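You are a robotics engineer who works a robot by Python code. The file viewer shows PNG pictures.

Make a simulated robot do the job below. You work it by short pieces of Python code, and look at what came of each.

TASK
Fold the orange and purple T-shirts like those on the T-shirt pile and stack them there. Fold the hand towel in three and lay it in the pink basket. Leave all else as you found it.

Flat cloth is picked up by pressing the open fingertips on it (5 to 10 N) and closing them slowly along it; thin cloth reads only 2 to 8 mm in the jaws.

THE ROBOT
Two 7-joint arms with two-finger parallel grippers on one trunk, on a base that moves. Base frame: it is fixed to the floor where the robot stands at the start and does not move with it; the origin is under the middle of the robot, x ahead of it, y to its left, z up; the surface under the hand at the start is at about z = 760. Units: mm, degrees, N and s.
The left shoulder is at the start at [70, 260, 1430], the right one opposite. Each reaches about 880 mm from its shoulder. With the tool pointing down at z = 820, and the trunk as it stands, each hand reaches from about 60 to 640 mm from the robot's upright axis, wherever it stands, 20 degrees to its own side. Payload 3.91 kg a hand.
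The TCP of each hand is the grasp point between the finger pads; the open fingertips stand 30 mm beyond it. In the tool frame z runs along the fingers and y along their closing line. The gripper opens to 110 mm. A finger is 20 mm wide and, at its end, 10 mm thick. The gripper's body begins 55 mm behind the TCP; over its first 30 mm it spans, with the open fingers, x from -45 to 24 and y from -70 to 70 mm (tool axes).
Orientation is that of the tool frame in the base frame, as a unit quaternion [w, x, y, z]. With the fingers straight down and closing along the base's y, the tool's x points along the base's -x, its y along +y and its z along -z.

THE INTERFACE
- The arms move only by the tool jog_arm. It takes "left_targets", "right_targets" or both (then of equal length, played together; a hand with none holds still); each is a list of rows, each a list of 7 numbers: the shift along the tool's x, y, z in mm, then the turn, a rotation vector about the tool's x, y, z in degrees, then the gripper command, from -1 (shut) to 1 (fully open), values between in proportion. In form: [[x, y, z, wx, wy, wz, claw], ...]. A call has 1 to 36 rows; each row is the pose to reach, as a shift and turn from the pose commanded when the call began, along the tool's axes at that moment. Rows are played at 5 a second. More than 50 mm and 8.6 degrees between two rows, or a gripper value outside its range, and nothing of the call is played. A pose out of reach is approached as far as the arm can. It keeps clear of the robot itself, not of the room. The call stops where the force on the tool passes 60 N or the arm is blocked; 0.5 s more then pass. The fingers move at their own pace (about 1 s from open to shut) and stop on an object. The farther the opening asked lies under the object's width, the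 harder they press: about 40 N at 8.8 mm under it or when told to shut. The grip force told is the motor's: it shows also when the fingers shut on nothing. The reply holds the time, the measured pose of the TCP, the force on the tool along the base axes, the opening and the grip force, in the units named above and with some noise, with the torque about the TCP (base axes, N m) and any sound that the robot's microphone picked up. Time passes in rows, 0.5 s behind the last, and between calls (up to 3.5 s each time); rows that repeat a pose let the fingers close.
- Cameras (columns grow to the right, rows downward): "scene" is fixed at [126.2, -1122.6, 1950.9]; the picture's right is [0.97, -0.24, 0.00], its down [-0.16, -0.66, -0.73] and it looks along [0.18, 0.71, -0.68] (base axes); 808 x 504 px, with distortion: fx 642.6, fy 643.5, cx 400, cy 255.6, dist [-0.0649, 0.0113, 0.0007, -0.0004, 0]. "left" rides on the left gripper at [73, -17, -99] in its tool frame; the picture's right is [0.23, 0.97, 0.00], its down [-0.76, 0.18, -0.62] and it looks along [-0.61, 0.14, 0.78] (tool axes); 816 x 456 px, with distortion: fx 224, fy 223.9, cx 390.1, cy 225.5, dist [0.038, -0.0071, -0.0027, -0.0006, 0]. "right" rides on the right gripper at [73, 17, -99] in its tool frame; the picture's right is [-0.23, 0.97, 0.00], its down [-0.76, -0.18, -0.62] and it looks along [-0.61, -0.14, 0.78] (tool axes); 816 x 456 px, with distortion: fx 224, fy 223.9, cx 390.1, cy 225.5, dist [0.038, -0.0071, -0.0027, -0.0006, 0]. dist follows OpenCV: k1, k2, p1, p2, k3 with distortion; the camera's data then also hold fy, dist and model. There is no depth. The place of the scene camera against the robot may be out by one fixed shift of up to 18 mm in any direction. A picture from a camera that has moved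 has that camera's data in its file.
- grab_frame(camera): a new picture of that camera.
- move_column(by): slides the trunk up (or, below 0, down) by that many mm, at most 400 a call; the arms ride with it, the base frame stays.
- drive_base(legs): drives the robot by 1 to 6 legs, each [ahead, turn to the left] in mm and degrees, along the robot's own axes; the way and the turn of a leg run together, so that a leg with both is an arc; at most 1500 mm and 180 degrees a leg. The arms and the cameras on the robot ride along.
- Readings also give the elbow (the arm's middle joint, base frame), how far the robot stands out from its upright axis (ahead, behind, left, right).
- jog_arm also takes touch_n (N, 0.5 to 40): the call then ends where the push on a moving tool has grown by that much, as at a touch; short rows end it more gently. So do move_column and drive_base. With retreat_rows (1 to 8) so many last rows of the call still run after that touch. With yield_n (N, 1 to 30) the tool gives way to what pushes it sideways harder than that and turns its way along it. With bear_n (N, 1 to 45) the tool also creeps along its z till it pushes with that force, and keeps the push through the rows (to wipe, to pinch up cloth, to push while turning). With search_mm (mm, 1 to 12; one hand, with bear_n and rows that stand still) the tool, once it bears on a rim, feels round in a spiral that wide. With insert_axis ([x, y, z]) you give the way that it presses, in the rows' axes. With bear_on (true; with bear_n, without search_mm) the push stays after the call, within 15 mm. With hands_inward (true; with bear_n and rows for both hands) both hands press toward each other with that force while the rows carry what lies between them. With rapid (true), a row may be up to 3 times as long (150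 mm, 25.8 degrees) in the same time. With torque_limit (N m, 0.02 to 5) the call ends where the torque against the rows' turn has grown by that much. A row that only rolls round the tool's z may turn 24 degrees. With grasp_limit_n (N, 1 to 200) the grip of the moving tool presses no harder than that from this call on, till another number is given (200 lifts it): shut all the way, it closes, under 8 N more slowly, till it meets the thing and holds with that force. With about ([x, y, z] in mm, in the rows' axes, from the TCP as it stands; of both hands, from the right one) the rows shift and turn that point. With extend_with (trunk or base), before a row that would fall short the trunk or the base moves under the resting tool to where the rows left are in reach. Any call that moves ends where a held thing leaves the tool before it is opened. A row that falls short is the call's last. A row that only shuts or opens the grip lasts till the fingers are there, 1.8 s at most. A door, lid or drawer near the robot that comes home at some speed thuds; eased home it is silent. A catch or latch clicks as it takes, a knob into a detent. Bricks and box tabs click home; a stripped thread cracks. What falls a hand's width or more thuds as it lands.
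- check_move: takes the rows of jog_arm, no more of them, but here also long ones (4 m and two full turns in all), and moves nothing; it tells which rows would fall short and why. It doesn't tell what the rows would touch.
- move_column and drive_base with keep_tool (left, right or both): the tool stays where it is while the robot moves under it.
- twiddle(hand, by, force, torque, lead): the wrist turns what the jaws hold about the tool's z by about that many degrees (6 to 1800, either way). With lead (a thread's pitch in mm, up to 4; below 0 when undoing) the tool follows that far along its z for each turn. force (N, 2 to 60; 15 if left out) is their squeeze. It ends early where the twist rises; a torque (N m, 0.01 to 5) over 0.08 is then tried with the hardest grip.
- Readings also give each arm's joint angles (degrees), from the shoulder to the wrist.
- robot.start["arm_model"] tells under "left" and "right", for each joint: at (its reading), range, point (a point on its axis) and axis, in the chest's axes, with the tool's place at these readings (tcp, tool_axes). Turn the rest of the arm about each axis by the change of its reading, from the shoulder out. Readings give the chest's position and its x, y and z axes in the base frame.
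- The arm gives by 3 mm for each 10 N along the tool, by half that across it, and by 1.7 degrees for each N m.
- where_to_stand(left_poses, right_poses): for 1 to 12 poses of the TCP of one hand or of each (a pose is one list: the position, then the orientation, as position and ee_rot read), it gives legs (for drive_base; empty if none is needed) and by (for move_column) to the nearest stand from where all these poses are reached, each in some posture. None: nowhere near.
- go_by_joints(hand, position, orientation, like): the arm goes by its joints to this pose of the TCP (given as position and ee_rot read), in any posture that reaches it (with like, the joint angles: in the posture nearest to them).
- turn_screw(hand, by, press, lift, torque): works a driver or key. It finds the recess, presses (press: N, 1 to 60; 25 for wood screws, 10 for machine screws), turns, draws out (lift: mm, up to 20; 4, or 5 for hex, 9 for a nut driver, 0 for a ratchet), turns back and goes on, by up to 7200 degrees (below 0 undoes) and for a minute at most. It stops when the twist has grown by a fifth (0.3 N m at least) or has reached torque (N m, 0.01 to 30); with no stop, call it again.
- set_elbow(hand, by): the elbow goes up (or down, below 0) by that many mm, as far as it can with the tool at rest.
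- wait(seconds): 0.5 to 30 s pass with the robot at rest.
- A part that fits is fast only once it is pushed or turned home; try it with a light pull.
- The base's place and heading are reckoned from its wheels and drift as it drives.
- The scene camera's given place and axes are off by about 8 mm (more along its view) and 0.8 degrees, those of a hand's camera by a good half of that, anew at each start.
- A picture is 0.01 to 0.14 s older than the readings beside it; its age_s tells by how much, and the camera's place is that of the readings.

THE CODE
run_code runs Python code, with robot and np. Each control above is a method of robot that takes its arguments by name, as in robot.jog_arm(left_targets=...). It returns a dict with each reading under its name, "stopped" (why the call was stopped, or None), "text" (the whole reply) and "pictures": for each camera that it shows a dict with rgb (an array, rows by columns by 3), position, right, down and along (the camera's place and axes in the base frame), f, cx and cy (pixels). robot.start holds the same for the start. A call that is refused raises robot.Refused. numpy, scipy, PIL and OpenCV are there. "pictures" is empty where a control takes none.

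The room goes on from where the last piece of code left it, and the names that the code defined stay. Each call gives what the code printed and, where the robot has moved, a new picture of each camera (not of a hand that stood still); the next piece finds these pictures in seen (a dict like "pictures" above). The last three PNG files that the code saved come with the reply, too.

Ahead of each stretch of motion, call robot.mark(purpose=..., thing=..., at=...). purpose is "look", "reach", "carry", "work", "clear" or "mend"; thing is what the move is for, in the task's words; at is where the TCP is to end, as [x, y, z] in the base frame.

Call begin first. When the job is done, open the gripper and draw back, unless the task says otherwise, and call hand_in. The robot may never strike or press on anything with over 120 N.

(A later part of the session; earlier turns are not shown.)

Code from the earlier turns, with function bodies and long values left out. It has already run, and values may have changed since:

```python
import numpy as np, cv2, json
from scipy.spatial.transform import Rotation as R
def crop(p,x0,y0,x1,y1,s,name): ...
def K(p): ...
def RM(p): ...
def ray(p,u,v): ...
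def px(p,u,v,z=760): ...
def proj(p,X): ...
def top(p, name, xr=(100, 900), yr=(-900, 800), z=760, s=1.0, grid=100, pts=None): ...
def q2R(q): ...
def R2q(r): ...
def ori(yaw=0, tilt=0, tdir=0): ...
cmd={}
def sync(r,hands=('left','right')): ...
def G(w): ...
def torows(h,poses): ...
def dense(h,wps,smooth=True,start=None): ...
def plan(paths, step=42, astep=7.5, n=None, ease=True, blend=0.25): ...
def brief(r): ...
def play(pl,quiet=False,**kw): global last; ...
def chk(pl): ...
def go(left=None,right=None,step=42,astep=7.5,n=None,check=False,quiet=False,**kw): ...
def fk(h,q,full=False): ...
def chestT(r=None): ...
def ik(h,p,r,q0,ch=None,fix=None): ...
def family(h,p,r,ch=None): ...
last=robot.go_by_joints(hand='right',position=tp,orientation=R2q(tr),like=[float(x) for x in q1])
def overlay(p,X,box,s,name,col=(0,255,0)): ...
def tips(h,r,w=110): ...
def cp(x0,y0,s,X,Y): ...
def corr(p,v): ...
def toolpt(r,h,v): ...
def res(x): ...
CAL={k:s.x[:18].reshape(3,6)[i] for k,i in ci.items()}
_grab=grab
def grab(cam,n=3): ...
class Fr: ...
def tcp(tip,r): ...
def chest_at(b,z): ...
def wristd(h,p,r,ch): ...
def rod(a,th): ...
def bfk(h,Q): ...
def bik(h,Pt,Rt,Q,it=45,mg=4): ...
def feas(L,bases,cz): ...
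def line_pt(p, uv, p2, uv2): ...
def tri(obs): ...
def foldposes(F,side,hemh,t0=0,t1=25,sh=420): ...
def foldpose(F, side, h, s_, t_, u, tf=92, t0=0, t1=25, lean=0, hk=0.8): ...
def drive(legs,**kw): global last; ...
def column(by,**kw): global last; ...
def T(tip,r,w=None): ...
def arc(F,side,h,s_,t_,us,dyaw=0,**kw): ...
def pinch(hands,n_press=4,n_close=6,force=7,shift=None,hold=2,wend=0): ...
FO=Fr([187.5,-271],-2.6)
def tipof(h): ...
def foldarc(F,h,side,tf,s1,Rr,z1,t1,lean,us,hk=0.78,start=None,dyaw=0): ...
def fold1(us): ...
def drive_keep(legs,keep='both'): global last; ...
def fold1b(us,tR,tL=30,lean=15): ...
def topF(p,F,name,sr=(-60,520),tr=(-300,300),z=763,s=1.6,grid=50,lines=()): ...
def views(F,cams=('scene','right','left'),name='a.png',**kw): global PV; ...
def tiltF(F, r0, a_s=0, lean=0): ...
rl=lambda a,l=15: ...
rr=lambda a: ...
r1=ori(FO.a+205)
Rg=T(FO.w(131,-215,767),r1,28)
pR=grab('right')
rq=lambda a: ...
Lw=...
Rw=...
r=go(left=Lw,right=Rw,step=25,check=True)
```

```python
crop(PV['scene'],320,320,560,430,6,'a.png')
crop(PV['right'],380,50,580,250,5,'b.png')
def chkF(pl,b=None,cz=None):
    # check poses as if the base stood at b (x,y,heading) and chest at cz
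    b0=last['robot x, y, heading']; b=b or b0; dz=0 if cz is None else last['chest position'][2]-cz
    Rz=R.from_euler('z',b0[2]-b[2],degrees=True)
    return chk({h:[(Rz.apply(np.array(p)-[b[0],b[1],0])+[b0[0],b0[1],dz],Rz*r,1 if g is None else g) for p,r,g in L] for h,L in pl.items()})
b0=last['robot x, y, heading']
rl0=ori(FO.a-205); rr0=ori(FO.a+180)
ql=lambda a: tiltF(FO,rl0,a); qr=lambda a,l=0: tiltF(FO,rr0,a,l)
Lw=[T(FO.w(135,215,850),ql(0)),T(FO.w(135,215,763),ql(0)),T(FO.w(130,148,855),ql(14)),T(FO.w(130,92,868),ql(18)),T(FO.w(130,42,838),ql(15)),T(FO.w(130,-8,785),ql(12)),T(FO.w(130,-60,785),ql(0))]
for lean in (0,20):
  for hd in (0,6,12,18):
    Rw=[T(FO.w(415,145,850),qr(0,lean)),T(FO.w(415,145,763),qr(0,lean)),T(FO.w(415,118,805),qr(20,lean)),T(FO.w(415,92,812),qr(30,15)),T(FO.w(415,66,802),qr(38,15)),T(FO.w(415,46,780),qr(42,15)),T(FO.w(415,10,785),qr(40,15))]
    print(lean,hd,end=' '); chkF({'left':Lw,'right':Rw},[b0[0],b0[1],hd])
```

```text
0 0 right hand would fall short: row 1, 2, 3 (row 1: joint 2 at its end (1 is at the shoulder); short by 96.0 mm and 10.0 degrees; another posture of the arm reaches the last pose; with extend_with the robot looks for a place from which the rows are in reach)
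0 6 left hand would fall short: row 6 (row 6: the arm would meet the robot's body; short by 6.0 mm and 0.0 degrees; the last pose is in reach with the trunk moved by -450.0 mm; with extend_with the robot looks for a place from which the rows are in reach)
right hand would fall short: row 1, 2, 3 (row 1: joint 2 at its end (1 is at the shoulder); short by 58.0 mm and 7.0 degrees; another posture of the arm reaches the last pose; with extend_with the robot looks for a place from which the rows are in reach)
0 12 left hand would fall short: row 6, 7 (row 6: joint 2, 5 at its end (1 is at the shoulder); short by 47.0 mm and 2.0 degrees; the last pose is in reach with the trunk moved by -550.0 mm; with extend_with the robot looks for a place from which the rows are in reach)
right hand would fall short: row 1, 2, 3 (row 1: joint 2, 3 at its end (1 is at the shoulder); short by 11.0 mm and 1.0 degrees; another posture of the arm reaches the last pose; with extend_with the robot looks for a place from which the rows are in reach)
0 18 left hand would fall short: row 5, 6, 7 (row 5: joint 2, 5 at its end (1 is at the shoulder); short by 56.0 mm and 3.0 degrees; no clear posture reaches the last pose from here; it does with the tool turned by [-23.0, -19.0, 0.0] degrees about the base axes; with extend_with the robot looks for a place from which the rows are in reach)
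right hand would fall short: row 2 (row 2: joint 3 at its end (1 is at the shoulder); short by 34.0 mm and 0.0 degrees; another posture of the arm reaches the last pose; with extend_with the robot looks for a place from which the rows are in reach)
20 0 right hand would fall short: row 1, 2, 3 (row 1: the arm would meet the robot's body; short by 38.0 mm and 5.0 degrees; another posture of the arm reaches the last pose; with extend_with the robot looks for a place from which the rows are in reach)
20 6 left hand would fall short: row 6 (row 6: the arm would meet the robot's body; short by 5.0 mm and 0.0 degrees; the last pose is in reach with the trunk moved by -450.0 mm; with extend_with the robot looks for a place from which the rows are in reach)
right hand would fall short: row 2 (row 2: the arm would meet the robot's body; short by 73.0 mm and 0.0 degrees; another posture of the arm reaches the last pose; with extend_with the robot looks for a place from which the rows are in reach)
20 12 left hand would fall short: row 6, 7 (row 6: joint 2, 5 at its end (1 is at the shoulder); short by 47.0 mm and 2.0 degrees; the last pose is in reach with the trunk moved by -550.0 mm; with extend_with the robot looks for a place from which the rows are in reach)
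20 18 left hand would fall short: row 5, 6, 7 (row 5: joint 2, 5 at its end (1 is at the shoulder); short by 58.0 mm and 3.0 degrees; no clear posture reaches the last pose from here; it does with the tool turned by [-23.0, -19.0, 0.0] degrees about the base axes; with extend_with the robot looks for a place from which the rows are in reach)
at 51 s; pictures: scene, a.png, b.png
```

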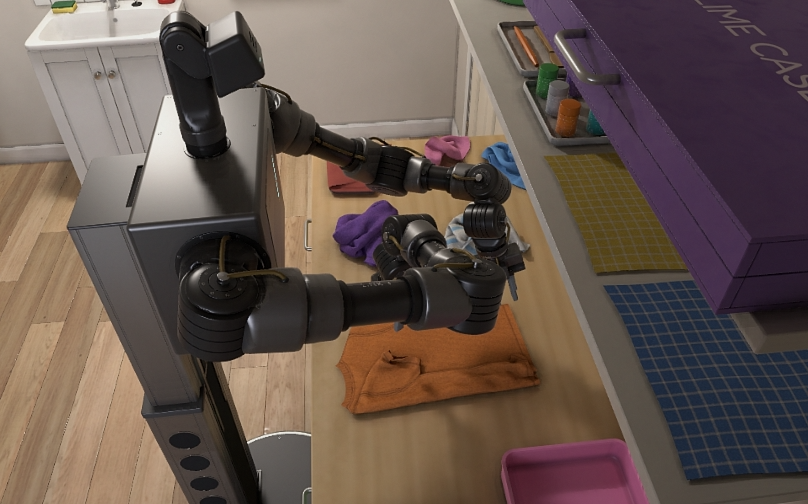

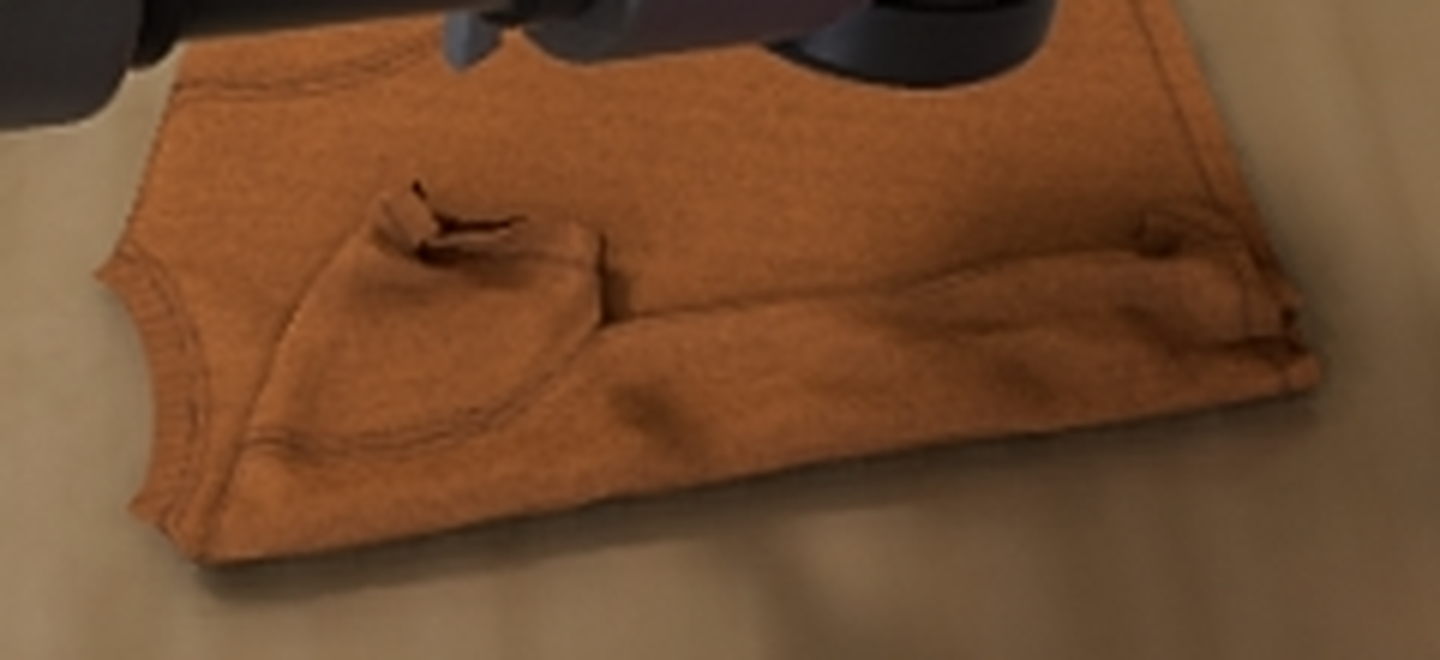

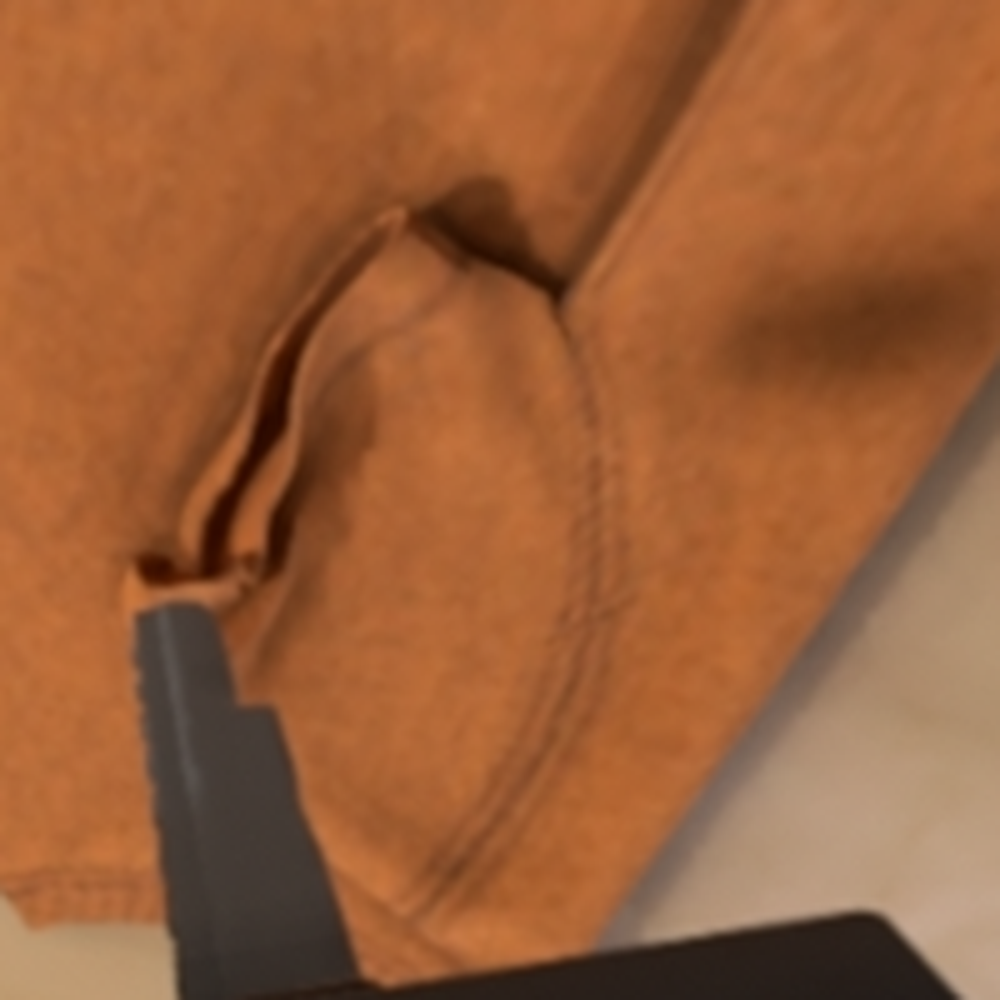

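```python
rr0=ori(FO.a+90); qr=lambda a,l=0: tiltF(FO,rr0,a,l)
Lw=[T(FO.w(135,215,850),ql(0)),T(FO.w(135,215,763),ql(0)),T(FO.w(130,148,855),ql(14)),T(FO.w(130,92,868),ql(16)),T(FO.w(130,42,838),ql(12)),T(FO.w(130,-8,783),ql(6)),T(FO.w(130,-60,778),ql(-10))]
for t0 in (15,25,35):
  for hd in (2,6,10):
    Rw=[T(FO.w(410,155,830),qr(t0,8)),T(FO.w(410,160,766),qr(t0,0)),T(FO.w(405,125,807),qr(max(t0,28),8)),T(FO.w(405,92,818),qr(max(t0,32),15)),T(FO.w(405,60,806),qr(40,15)),T(FO.w(405,34,782),qr(45,15)),T(FO.w(405,0,785),qr(40,15))]
    print(t0,hd,end=' '); chkF({'left':Lw,'right':Rw},[b0[0],b0[1],hd])
```

```text
15 2 right hand would fall short: row 1, 2, 3 (row 1: joint 2 at its end (1 is at the shoulder); short by 7.0 mm and 3.0 degrees; another posture of the arm reaches the last pose; with extend_with the robot looks for a place from which the rows are in reach)
15 6 right hand would fall short: row 2 (row 2: joint 2 at its end (1 is at the shoulder); short by 40.0 mm and 6.0 degrees; another posture of the arm reaches the last pose; with extend_with the robot looks for a place from which the rows are in reach)
15 10 right hand would fall short: row 2 (row 2: joint 3 at its end (1 is at the shoulder); short by 15.0 mm and 2.0 degrees; another posture of the arm reaches the last pose; with extend_with the robot looks for a place from which the rows are in reach)
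25 2 right hand would fall short: row 2, 3 (row 2: the arm would meet the robot's body; short by 41.0 mm and 6.0 degrees; another posture of the arm reaches the last pose; with extend_with the robot looks for a place from which the rows are in reach)
25 6 right hand would fall short: row 2 (row 2: joint 3 at its end (1 is at the shoulder); short by 14.0 mm and 2.0 degrees; another posture of the arm reaches the last pose; with extend_with the robot looks for a place from which the rows are in reach)
25 10 every row is in reach
35 2 right hand would fall short: row 2 (row 2: the arm is stretched; short by 27.0 mm and 3.0 degrees; another posture of the arm reaches the last pose; with extend_with the robot looks for a place from which the rows are in reach)
35 6 right hand would fall short: row 2 (row 2: the arm is stretched; short by 7.0 mm and 1.0 degrees; another posture of the arm reaches the last pose; with extend_with the robot looks for a place from which the rows are in reach)
35 10 every row is in reach
at 51 s; pictures: scene
```

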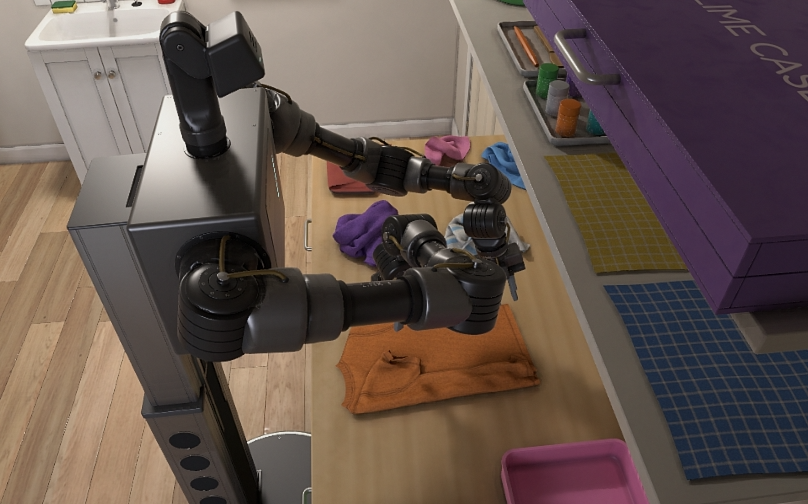

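```python
rq0=lambda a: tiltF(FO,ori(FO.a+180),a)
Rw=[T(FO.w(120,-8,810),rq0(5),14),T(FO.w(120,0,772),rq0(5),12),T(FO.w(120,45,770),rq0(8),12),T(FO.w(120,82,769),rq0(12),12),T(FO.w(190,60,860),tiltF(FO,ori(FO.a+140),15),30)]
Lw=[T(FO.w(340,170,885),ori(FO.a-120),28),T(FO.w(315,200,885),ori(FO.a-135),28),T(FO.w(290,220,885),ori(FO.a-150),28),T(FO.w(265,225,885),ori(FO.a-165),28),T(FO.w(200,190,885),ori(FO.a-195),28)]
r=go(left=Lw,right=Rw,step=35,check=True)
if 'short' not in r['text']:
    robot.mark(purpose='work',thing='orange T-shirt',at=[float(x) for x in Rw[3][0]])
    go(left=Lw,right=Rw,step=35)
    robot.mark(purpose='reach',thing='orange T-shirt',at=[float(x) for x in FO.w(135,215,880)])
    drive([[0,15.5]])
    views(FO,tr=(-150,280),s=1.25,lines=(-92,92))
```

```text
every row is in reach
t=55.8 stopped=None
 left p=[397.3, -90.0, 917.6] F=[0.6, 0.3, -0.5] w=28.4 f=0.0 j=[81, 32, -112, 119, -70, -20, -17] el=[426, 128, 1264]
 right p=[381.1, -226.7, 885.9] F=[0.3, -0.5, 0.0] w=30.3 f=0.1 j=[65, -1, -96, 90, -68, -24, 32] el=[371, -530, 1170]
 base=[-15.1, -263.0, -5.6] chest z=1331
 left joints allow a turn about the tool's z of: [160.0, -190.0] | right joints allow a turn about the tool's z of: [140.0, -230.0]
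t=57.3 stopped=None
 left p=[337.0, 14.4, 915.8] F=[0.2, -0.3, -0.2] w=28.4 f=0.0 j=[81, 32, -112, 119, -70, -20, -17] el=[302, 230, 1263]
 right p=[355.2, -123.4, 885.0] F=[-0.7, -0.4, -0.3] w=30.3 f=0.1 j=[65, -1, -96, 90, -68, -24, 32] el=[426, -415, 1168]
 base=[-17.1, -265.3, 10.0] chest z=1331
at 57 s; pictures: scene, right, left, a.png
```

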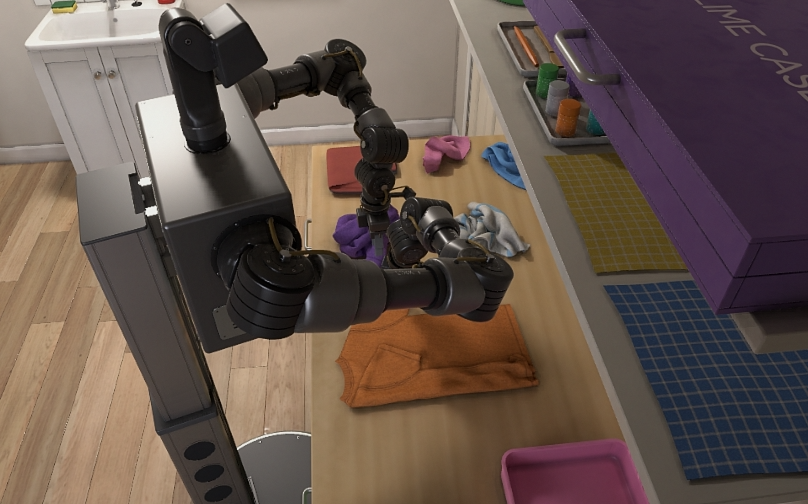

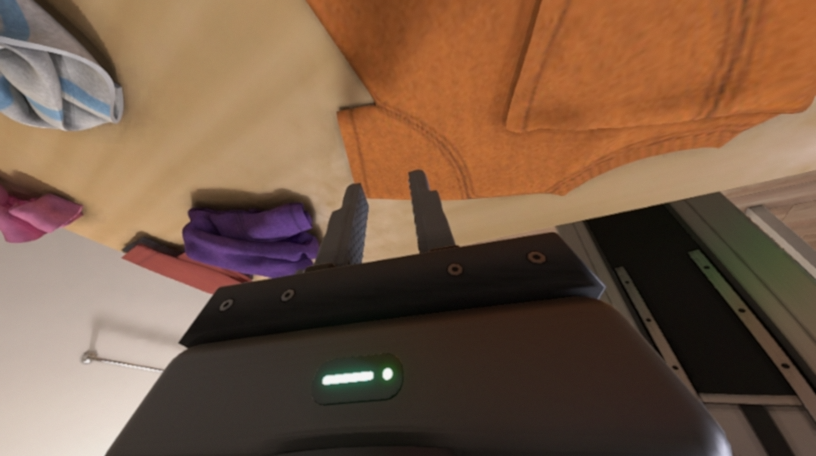

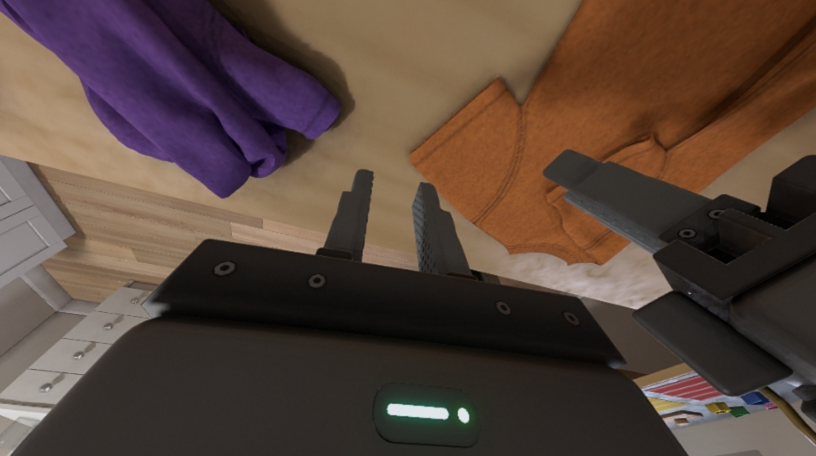

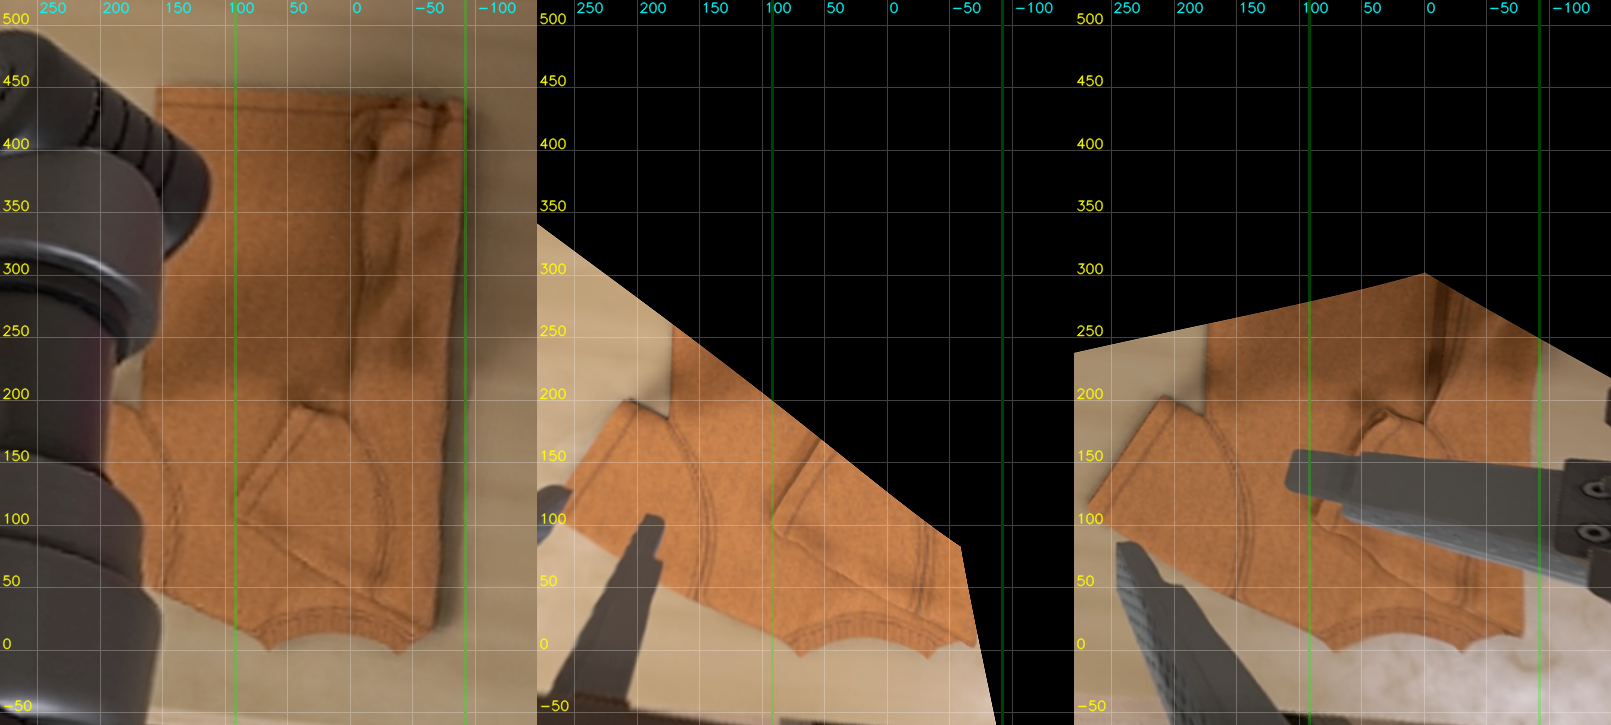

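```python
FO=Fr(FO.w(0,19,0)[:2],-5.0)
ODO=np.array([0.,6,0])  # odometry frame = room frame shifted by x,y and turned about the base
def grab(cam,n=3):
    p=corr(_grab(cam,n),CAL[cam])
    if cam=='scene':
        Rz=R.from_euler('z',ODO[2],degrees=True); c0=np.array([0,-265,0.])
        p['position']=Rz.apply(p['position']-c0)+c0+[ODO[0],ODO[1],0]
        for k in ('right','down','along'): p[k]=Rz.apply(p[k])
    return p
rl0=ori(FO.a-205); rr0=ori(FO.a+90)
ql=lambda a: tiltF(FO,rl0,a); qr=lambda a,l=0: tiltF(FO,rr0,a,l)
Lw=[T(FO.w(139,220,815),ql(0),25)]; Rw=[T(FO.w(418,150,815),qr(25,0),32)]
r=go(left=Lw,right=Rw,check=True)
if 'short' not in r['text']:
    robot.mark(purpose='reach',thing='orange T-shirt',at=[float(x) for x in Rw[-1][0]])
    go(left=Lw,right=Rw)
    views(FO,tr=(-120,300),s=1.25,lines=(-92,92))
```

```text
every row is in reach
t=60.4 stopped=None
 left p=[344.4, -44.3, 845.3] F=[-0.1, 1.2, 0.5] w=25.4 f=0.1 j=[73, 21, -115, 106, -64, -24, -46] el=[327, 168, 1209]
 right p=[616.5, -151.2, 843.3] F=[-0.8, 0.8, -0.1] w=31.5 f=0.1 j=[66, -10, -92, 15, -52, 12, 39] el=[408, -360, 1179]
 base=[-17.2, -265.3, 10.0] chest z=1331
 left joints allow a turn about the tool's z of: [130.0, -220.0] | right joints allow a turn about the tool's z of: [130.0, -260.0]
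at 60 s; pictures: scene, right, left, a.png
```

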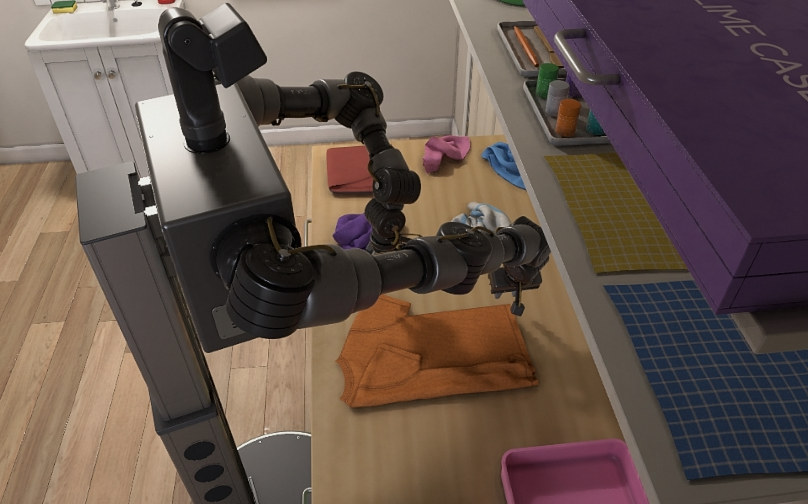

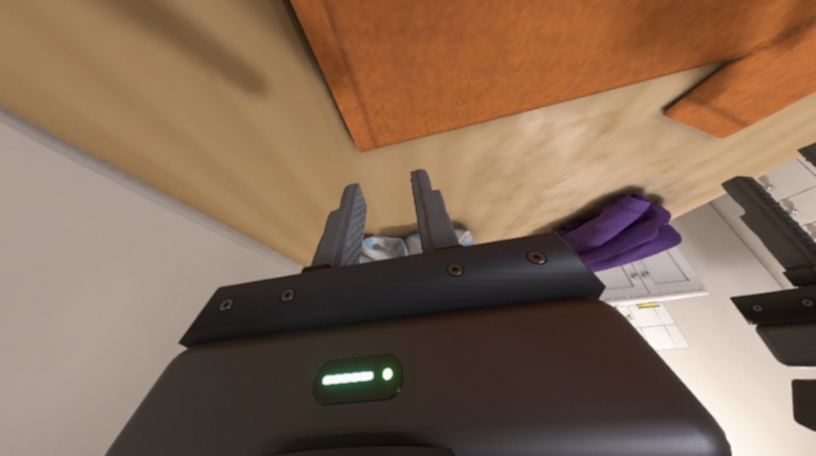

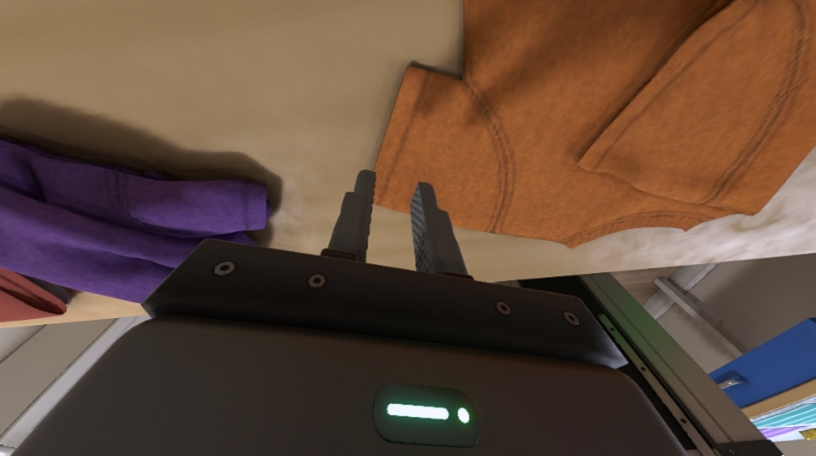

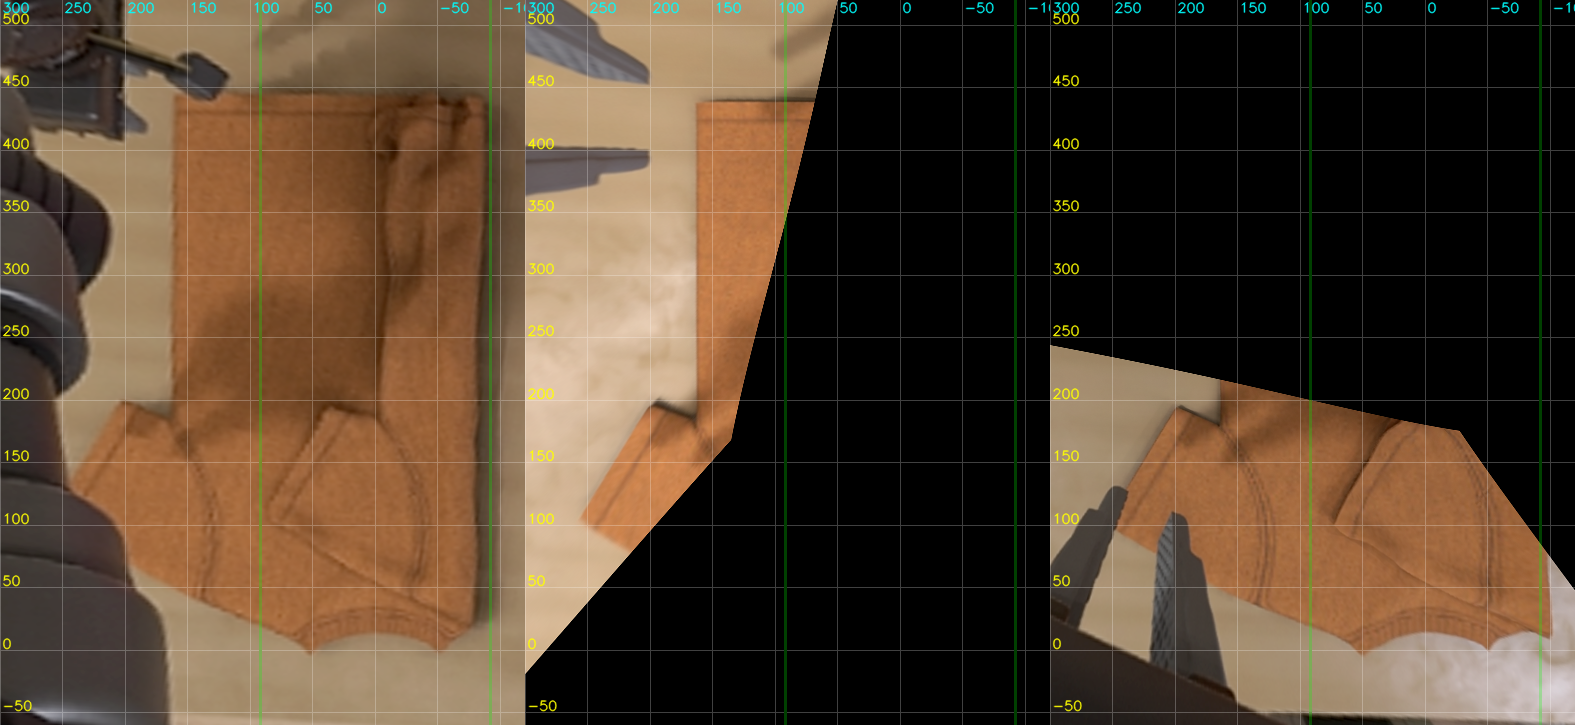

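```python
Lg=T(FO.w(131,219,767),ql(0),25); Rg=T(FO.w(410,162,771),qr(25,0),32)
r=go(left=[Lg],right=[Rg],step=30,check=True)
if 'short' not in r['text']:
    robot.mark(purpose='reach',thing='orange T-shirt',at=[float(x) for x in Rg[0]])
    go(left=[Lg],right=[Rg],step=30,quiet=True)
    d=rl0.apply([0,1,0]); d=d*np.sign(-(d[:2]@FO.et))
    pinch(['left','right'],n_press=3,n_close=5,shift={'left':d*11,'right':-np.r_[FO.es,0]*14})
    print(FO.l(tipof('left')),FO.l(tipof('right')))
    views(FO,tr=(-120,300),s=1.25,lines=(-92,92))
```

```text
every row is in reach
t=62.3 stopped=None
 left p=[339.5, -46.5, 793.8] F=[0.1, -0.2, 1.9] w=25.4 f=0.1 j=[67, 20, -116, 99, -59, -26, -53] el=[314, 160, 1173]
 right p=[609.6, -137.0, 796.8] F=[0.4, -0.7, 0.5] w=31.5 f=0.0 j=[62, -16, -148, 11, -14, 39, 90] el=[376, -338, 1138]
 base=[-17.2, -265.3, 10.0] chest z=1331
 right hand out of reach, approached as far as the arm can: row 2 (row 2: joint 3 at its end (1 is at the shoulder); short by 0.0 mm and 0.0 degrees) | left joints allow a turn about the tool's z of: [130.0, -230.0] | right joints allow a turn about the tool's z of: [70.0, -260.0]
[132.65076728 217.91004885] [409.61054996 163.97374264]
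at 62 s; pictures: scene, right, left, a.png
```

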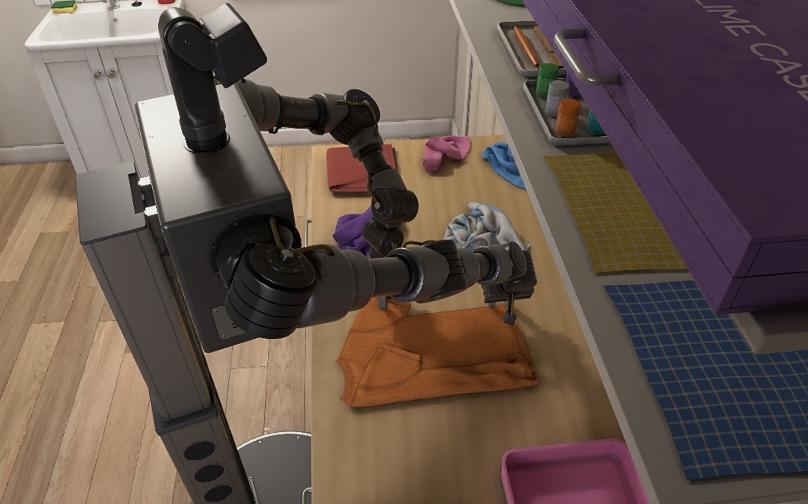

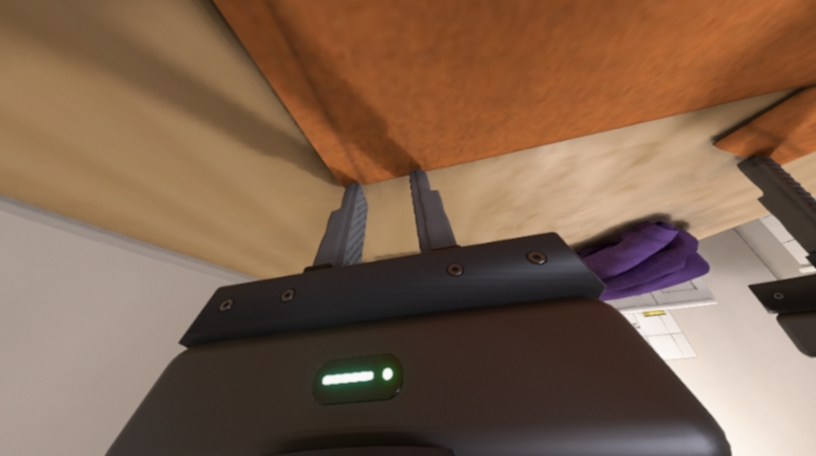

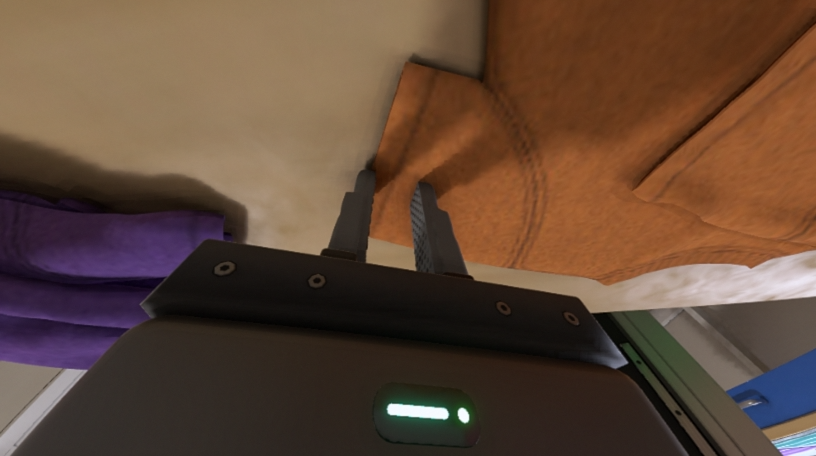

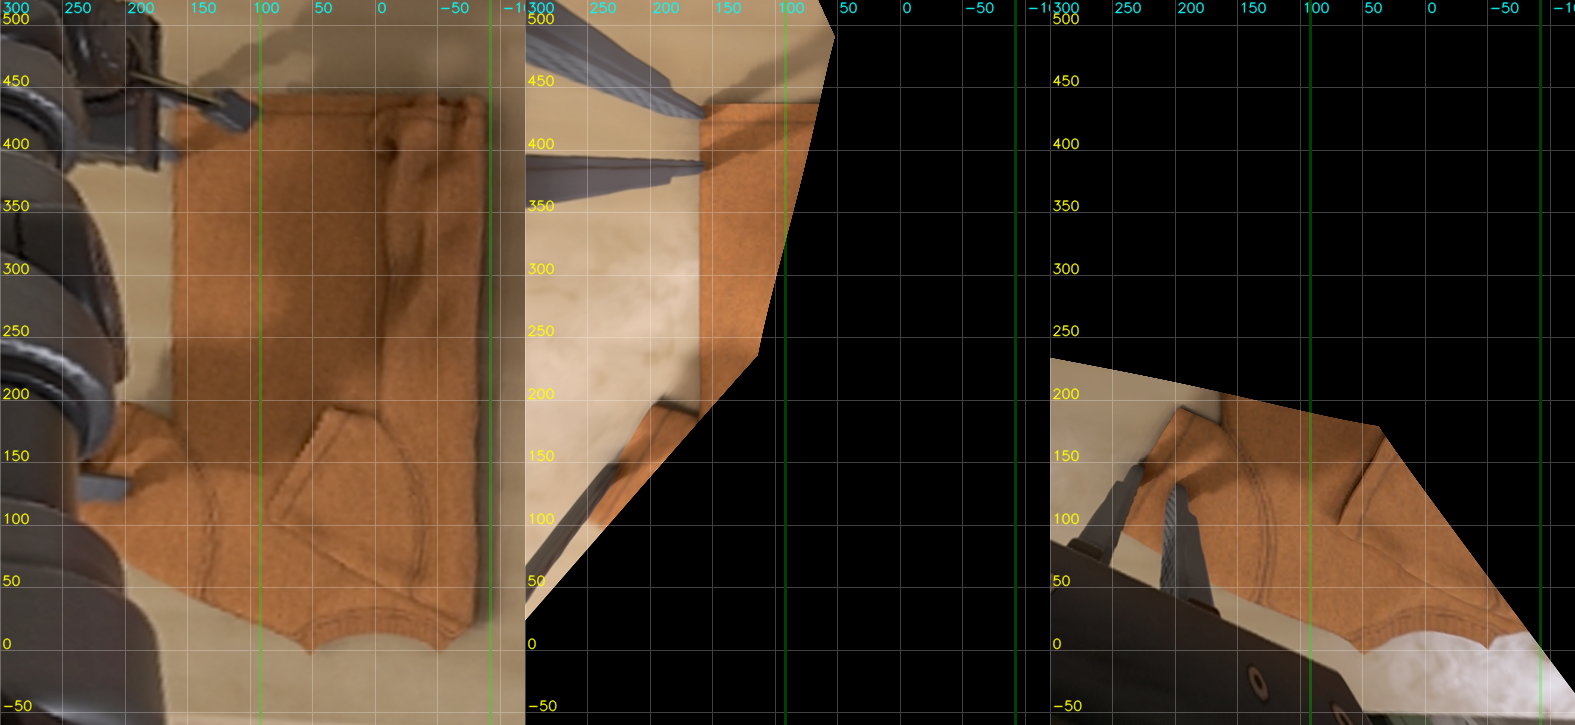

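```python
cmd['left']=(cmd['left'][0],rl0,G(25)); cmd['right']=(cmd['right'][0],qr(25),G(32))
Rg=T(FO.w(403,157,771),qr(25,0),32)
r=chk({'right':[Rg,(Rg[0]+Rg[1].apply([0,0,9]),Rg[1],Rg[2])]})
if 'short' not in r['text']:
    go(right=[Rg],n=1,quiet=True)
    pinch(['left','right'],n_press=3,n_close=5,shift={'left':d*11,'right':-np.r_[FO.es,0]*14})
    print(FO.l(tipof('left')),FO.l(tipof('right')))
    views(FO,tr=(-120,300),s=1.25,lines=(-92,92))
```

```text
every row is in reach
t=65.4 stopped=None
 left p=[332.4, -56.5, 793.0] F=[0.6, 1.5, 6.1] w=2.3 f=40.2 j=[66, 18, -116, 99, -60, -27, -51] el=[319, 150, 1170]
 right p=[591.3, -139.3, 793.5] F=[0.8, 0.0, 8.0] w=2.9 f=37.9 j=[64, -10, -121, 24, -32, 23, 66] el=[401, -362, 1156]
 base=[-17.1, -265.3, 10.0] chest z=1332
 left joints allow a turn about the tool's z of: [130.0, -230.0] | right joints allow a turn about the tool's z of: [110.0, -260.0]
[126.44934235 207.32929609] [391.58064519 160.08754474]
at 65 s; pictures: scene, right, left, a.png
```

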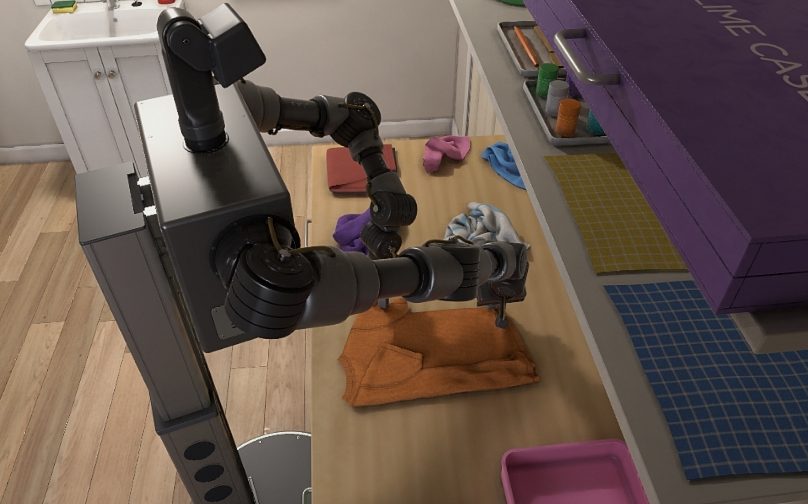

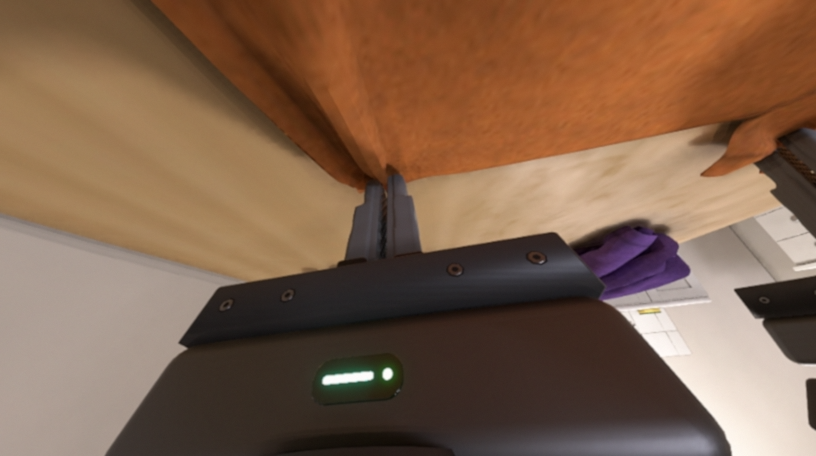

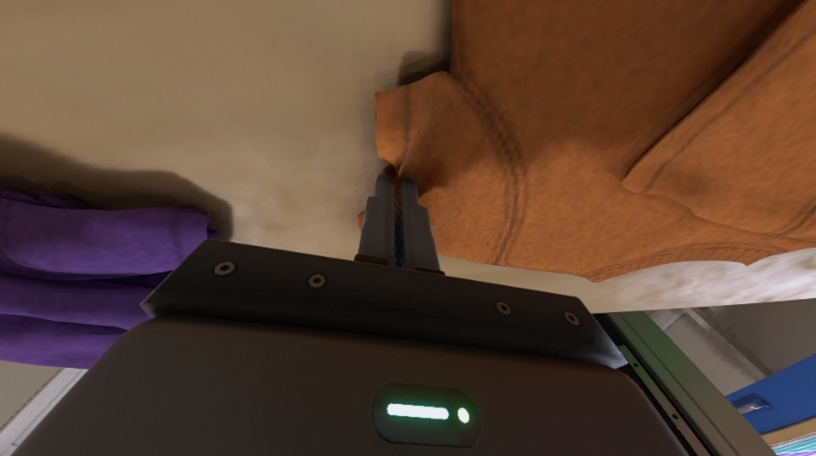

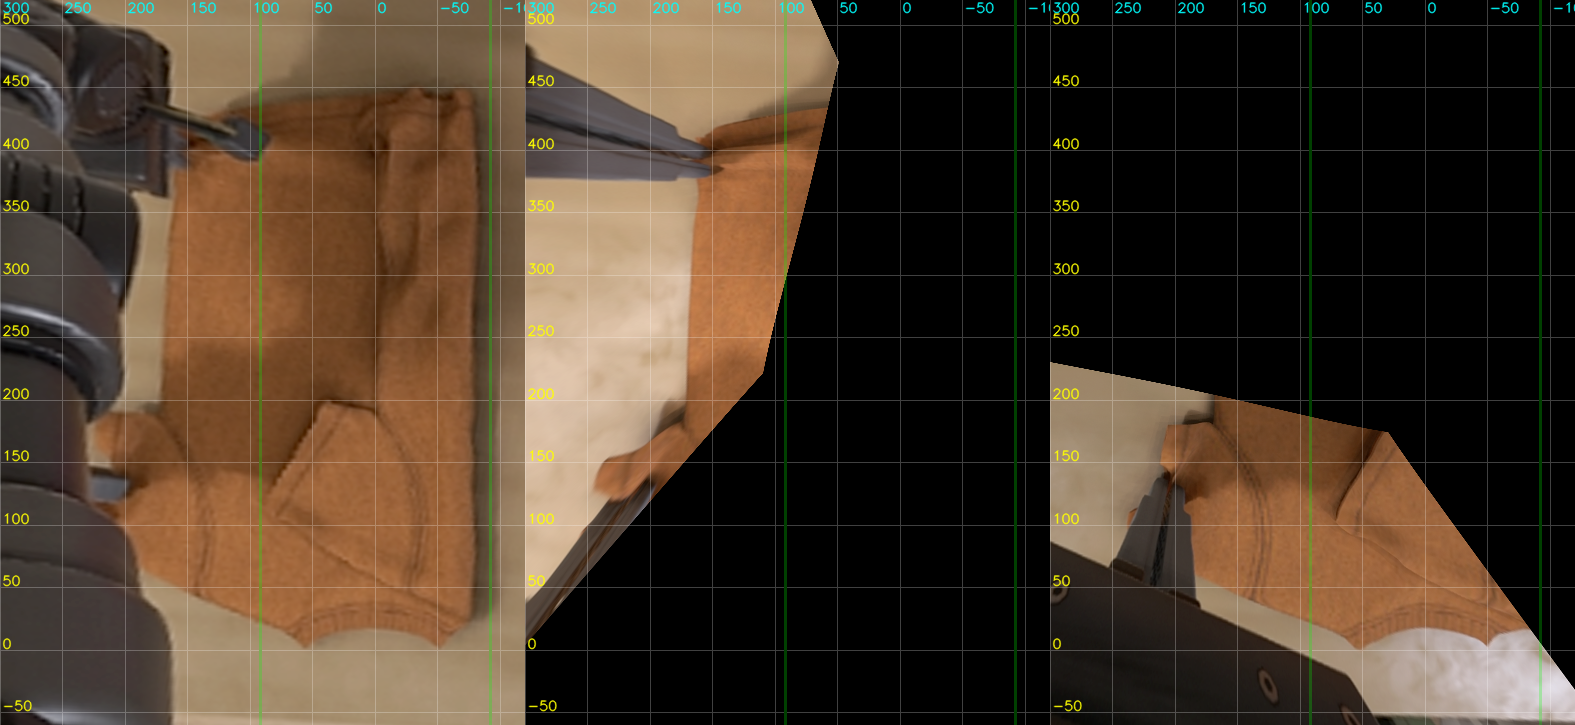

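```python
Lw=[T(FO.w(127,192,812),ql(6)),T(FO.w(127,153,850),ql(14)),T(FO.w(127,99,863),ql(18)),T(FO.w(127,52,835),ql(16)),T(FO.w(127,22,795),ql(14))]
Rw=[T(FO.w(390,150,790),qr(28,4)),T(FO.w(390,130,808),qr(33,8)),T(FO.w(390,103,815),qr(40,10)),T(FO.w(390,80,806),qr(46,10)),T(FO.w(390,64,792),qr(50,10))]
r=go(left=Lw,right=Rw,step=30,check=True)
if 'short' not in r['text']:
    robot.mark(purpose='work',thing='orange T-shirt',at=[float(x) for x in Lw[-1][0]])
    go(left=Lw,right=Rw,step=30)
    views(FO,tr=(-150,250),s=1.3,lines=(-84,99))
```

```text
every row is in reach
t=67.8 stopped=None
 left p=[315.1, -249.5, 820.4] F=[-0.6, 0.3, -0.5] w=2.3 f=40.5 j=[70, -24, -126, 80, -74, -13, -21] el=[343, -118, 1202]
 right p=[574.7, -246.2, 806.3] F=[-1.1, 0.6, 0.4] w=2.9 f=37.6 j=[58, 24, -110, 66, -4, 10, 50] el=[414, -580, 1134]
 base=[-17.1, -265.3, 10.0] chest z=1330
 left joints allow a turn about the tool's z of: [150.0, -190.0] | right joints allow a turn about the tool's z of: [220.0, -250.0]
at 68 s; pictures: scene, right, left, a.png
```

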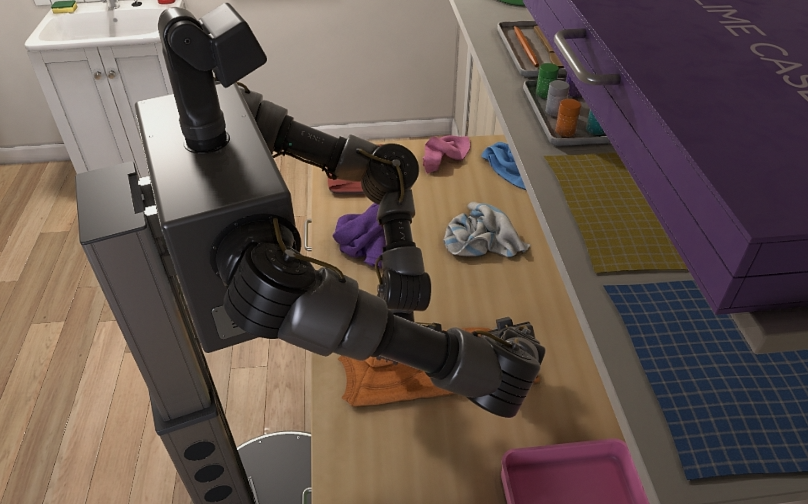

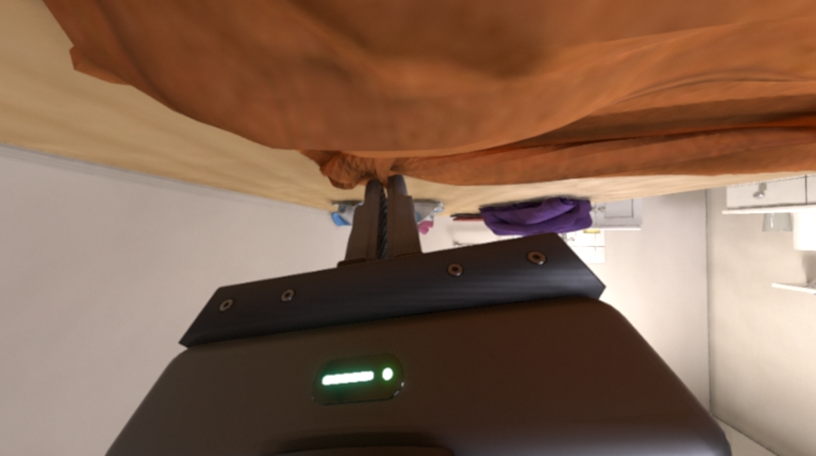

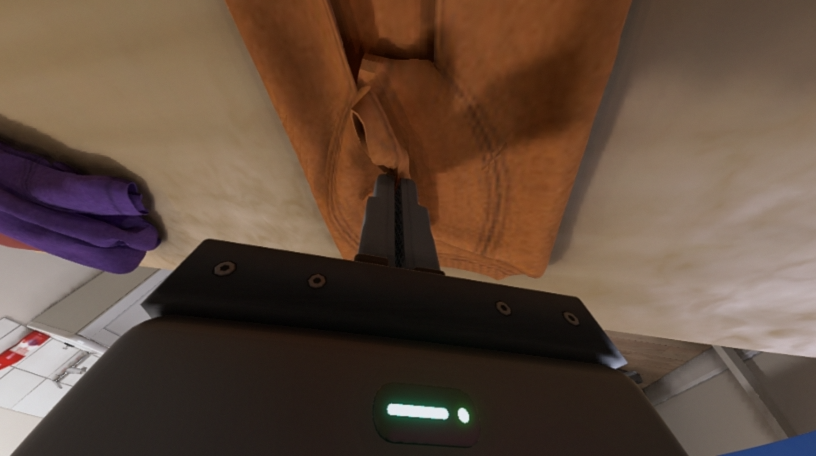

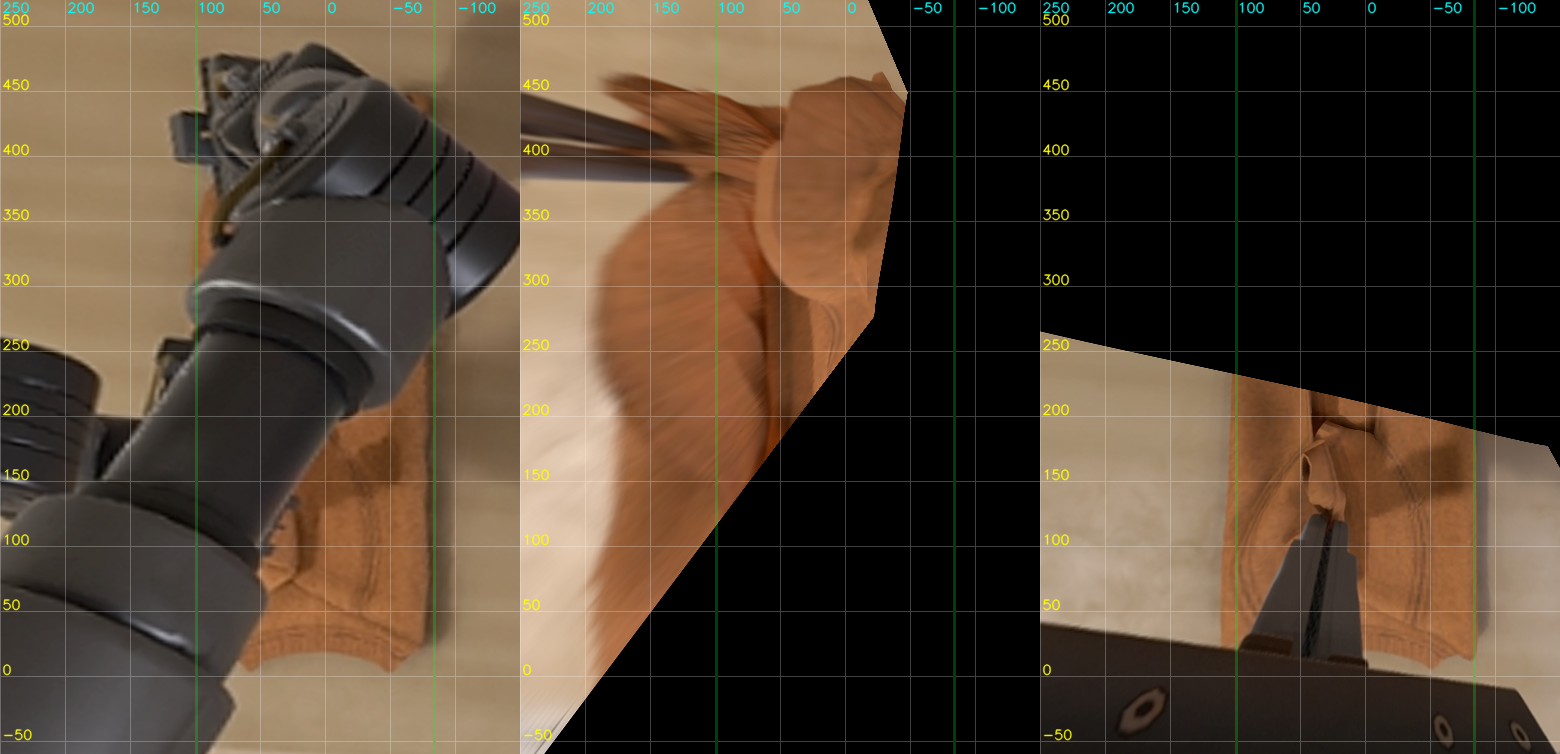

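```python
Lw=[T(FO.w(127,8,786),ql(8),0),T(FO.w(126,2,785),ql(6),14),T(FO.w(122,-30,780),ql(-2),14),T(FO.w(118,-72,777),ql(-14),14),T(FO.w(118,-72,815),ql(-16),20),T(FO.w(110,20,880),ql(-10),40)]
Rw=[T(FO.w(390,57,787),qr(46,10),0),T(FO.w(390,56,787),qr(44,10),18),T(FO.w(390,40,790),qr(40,10),26),T(FO.w(388,20,812),qr(32,10),30),T(FO.w(375,-20,850),qr(22,8),34),T(FO.w(320,-90,890),qr(10,4),40)]
r=go(left=Lw,right=Rw,step=28,check=True)
if 'short' not in r['text']:
    robot.mark(purpose='clear',thing='orange T-shirt',at=[float(x) for x in Lw[-1][0]])
    go(left=Lw,right=Rw,step=28)
    views(FO,tr=(-180,220),s=1.3,lines=(-84,99))
```

```text
every row is in reach
t=70.8 stopped=None
 left p=[299.3, -236.9, 908.1] F=[0.0, 0.4, 0.1] w=40.4 f=0.0 j=[75, -1, -109, 111, -68, -22, -21] el=[369, 30, 1220]
 right p=[498.0, -372.0, 919.4] F=[-0.2, -0.2, 0.6] w=40.4 f=0.0 j=[85, 32, -115, 106, -53, -14, 84] el=[457, -624, 1289]
 base=[-17.2, -265.3, 10.0] chest z=1330
 left joints allow a turn about the tool's z of: [160.0, -190.0] | right joints allow a turn about the tool's z of: [90.0, -260.0]
at 71 s; pictures: scene, right, left, a.png
```

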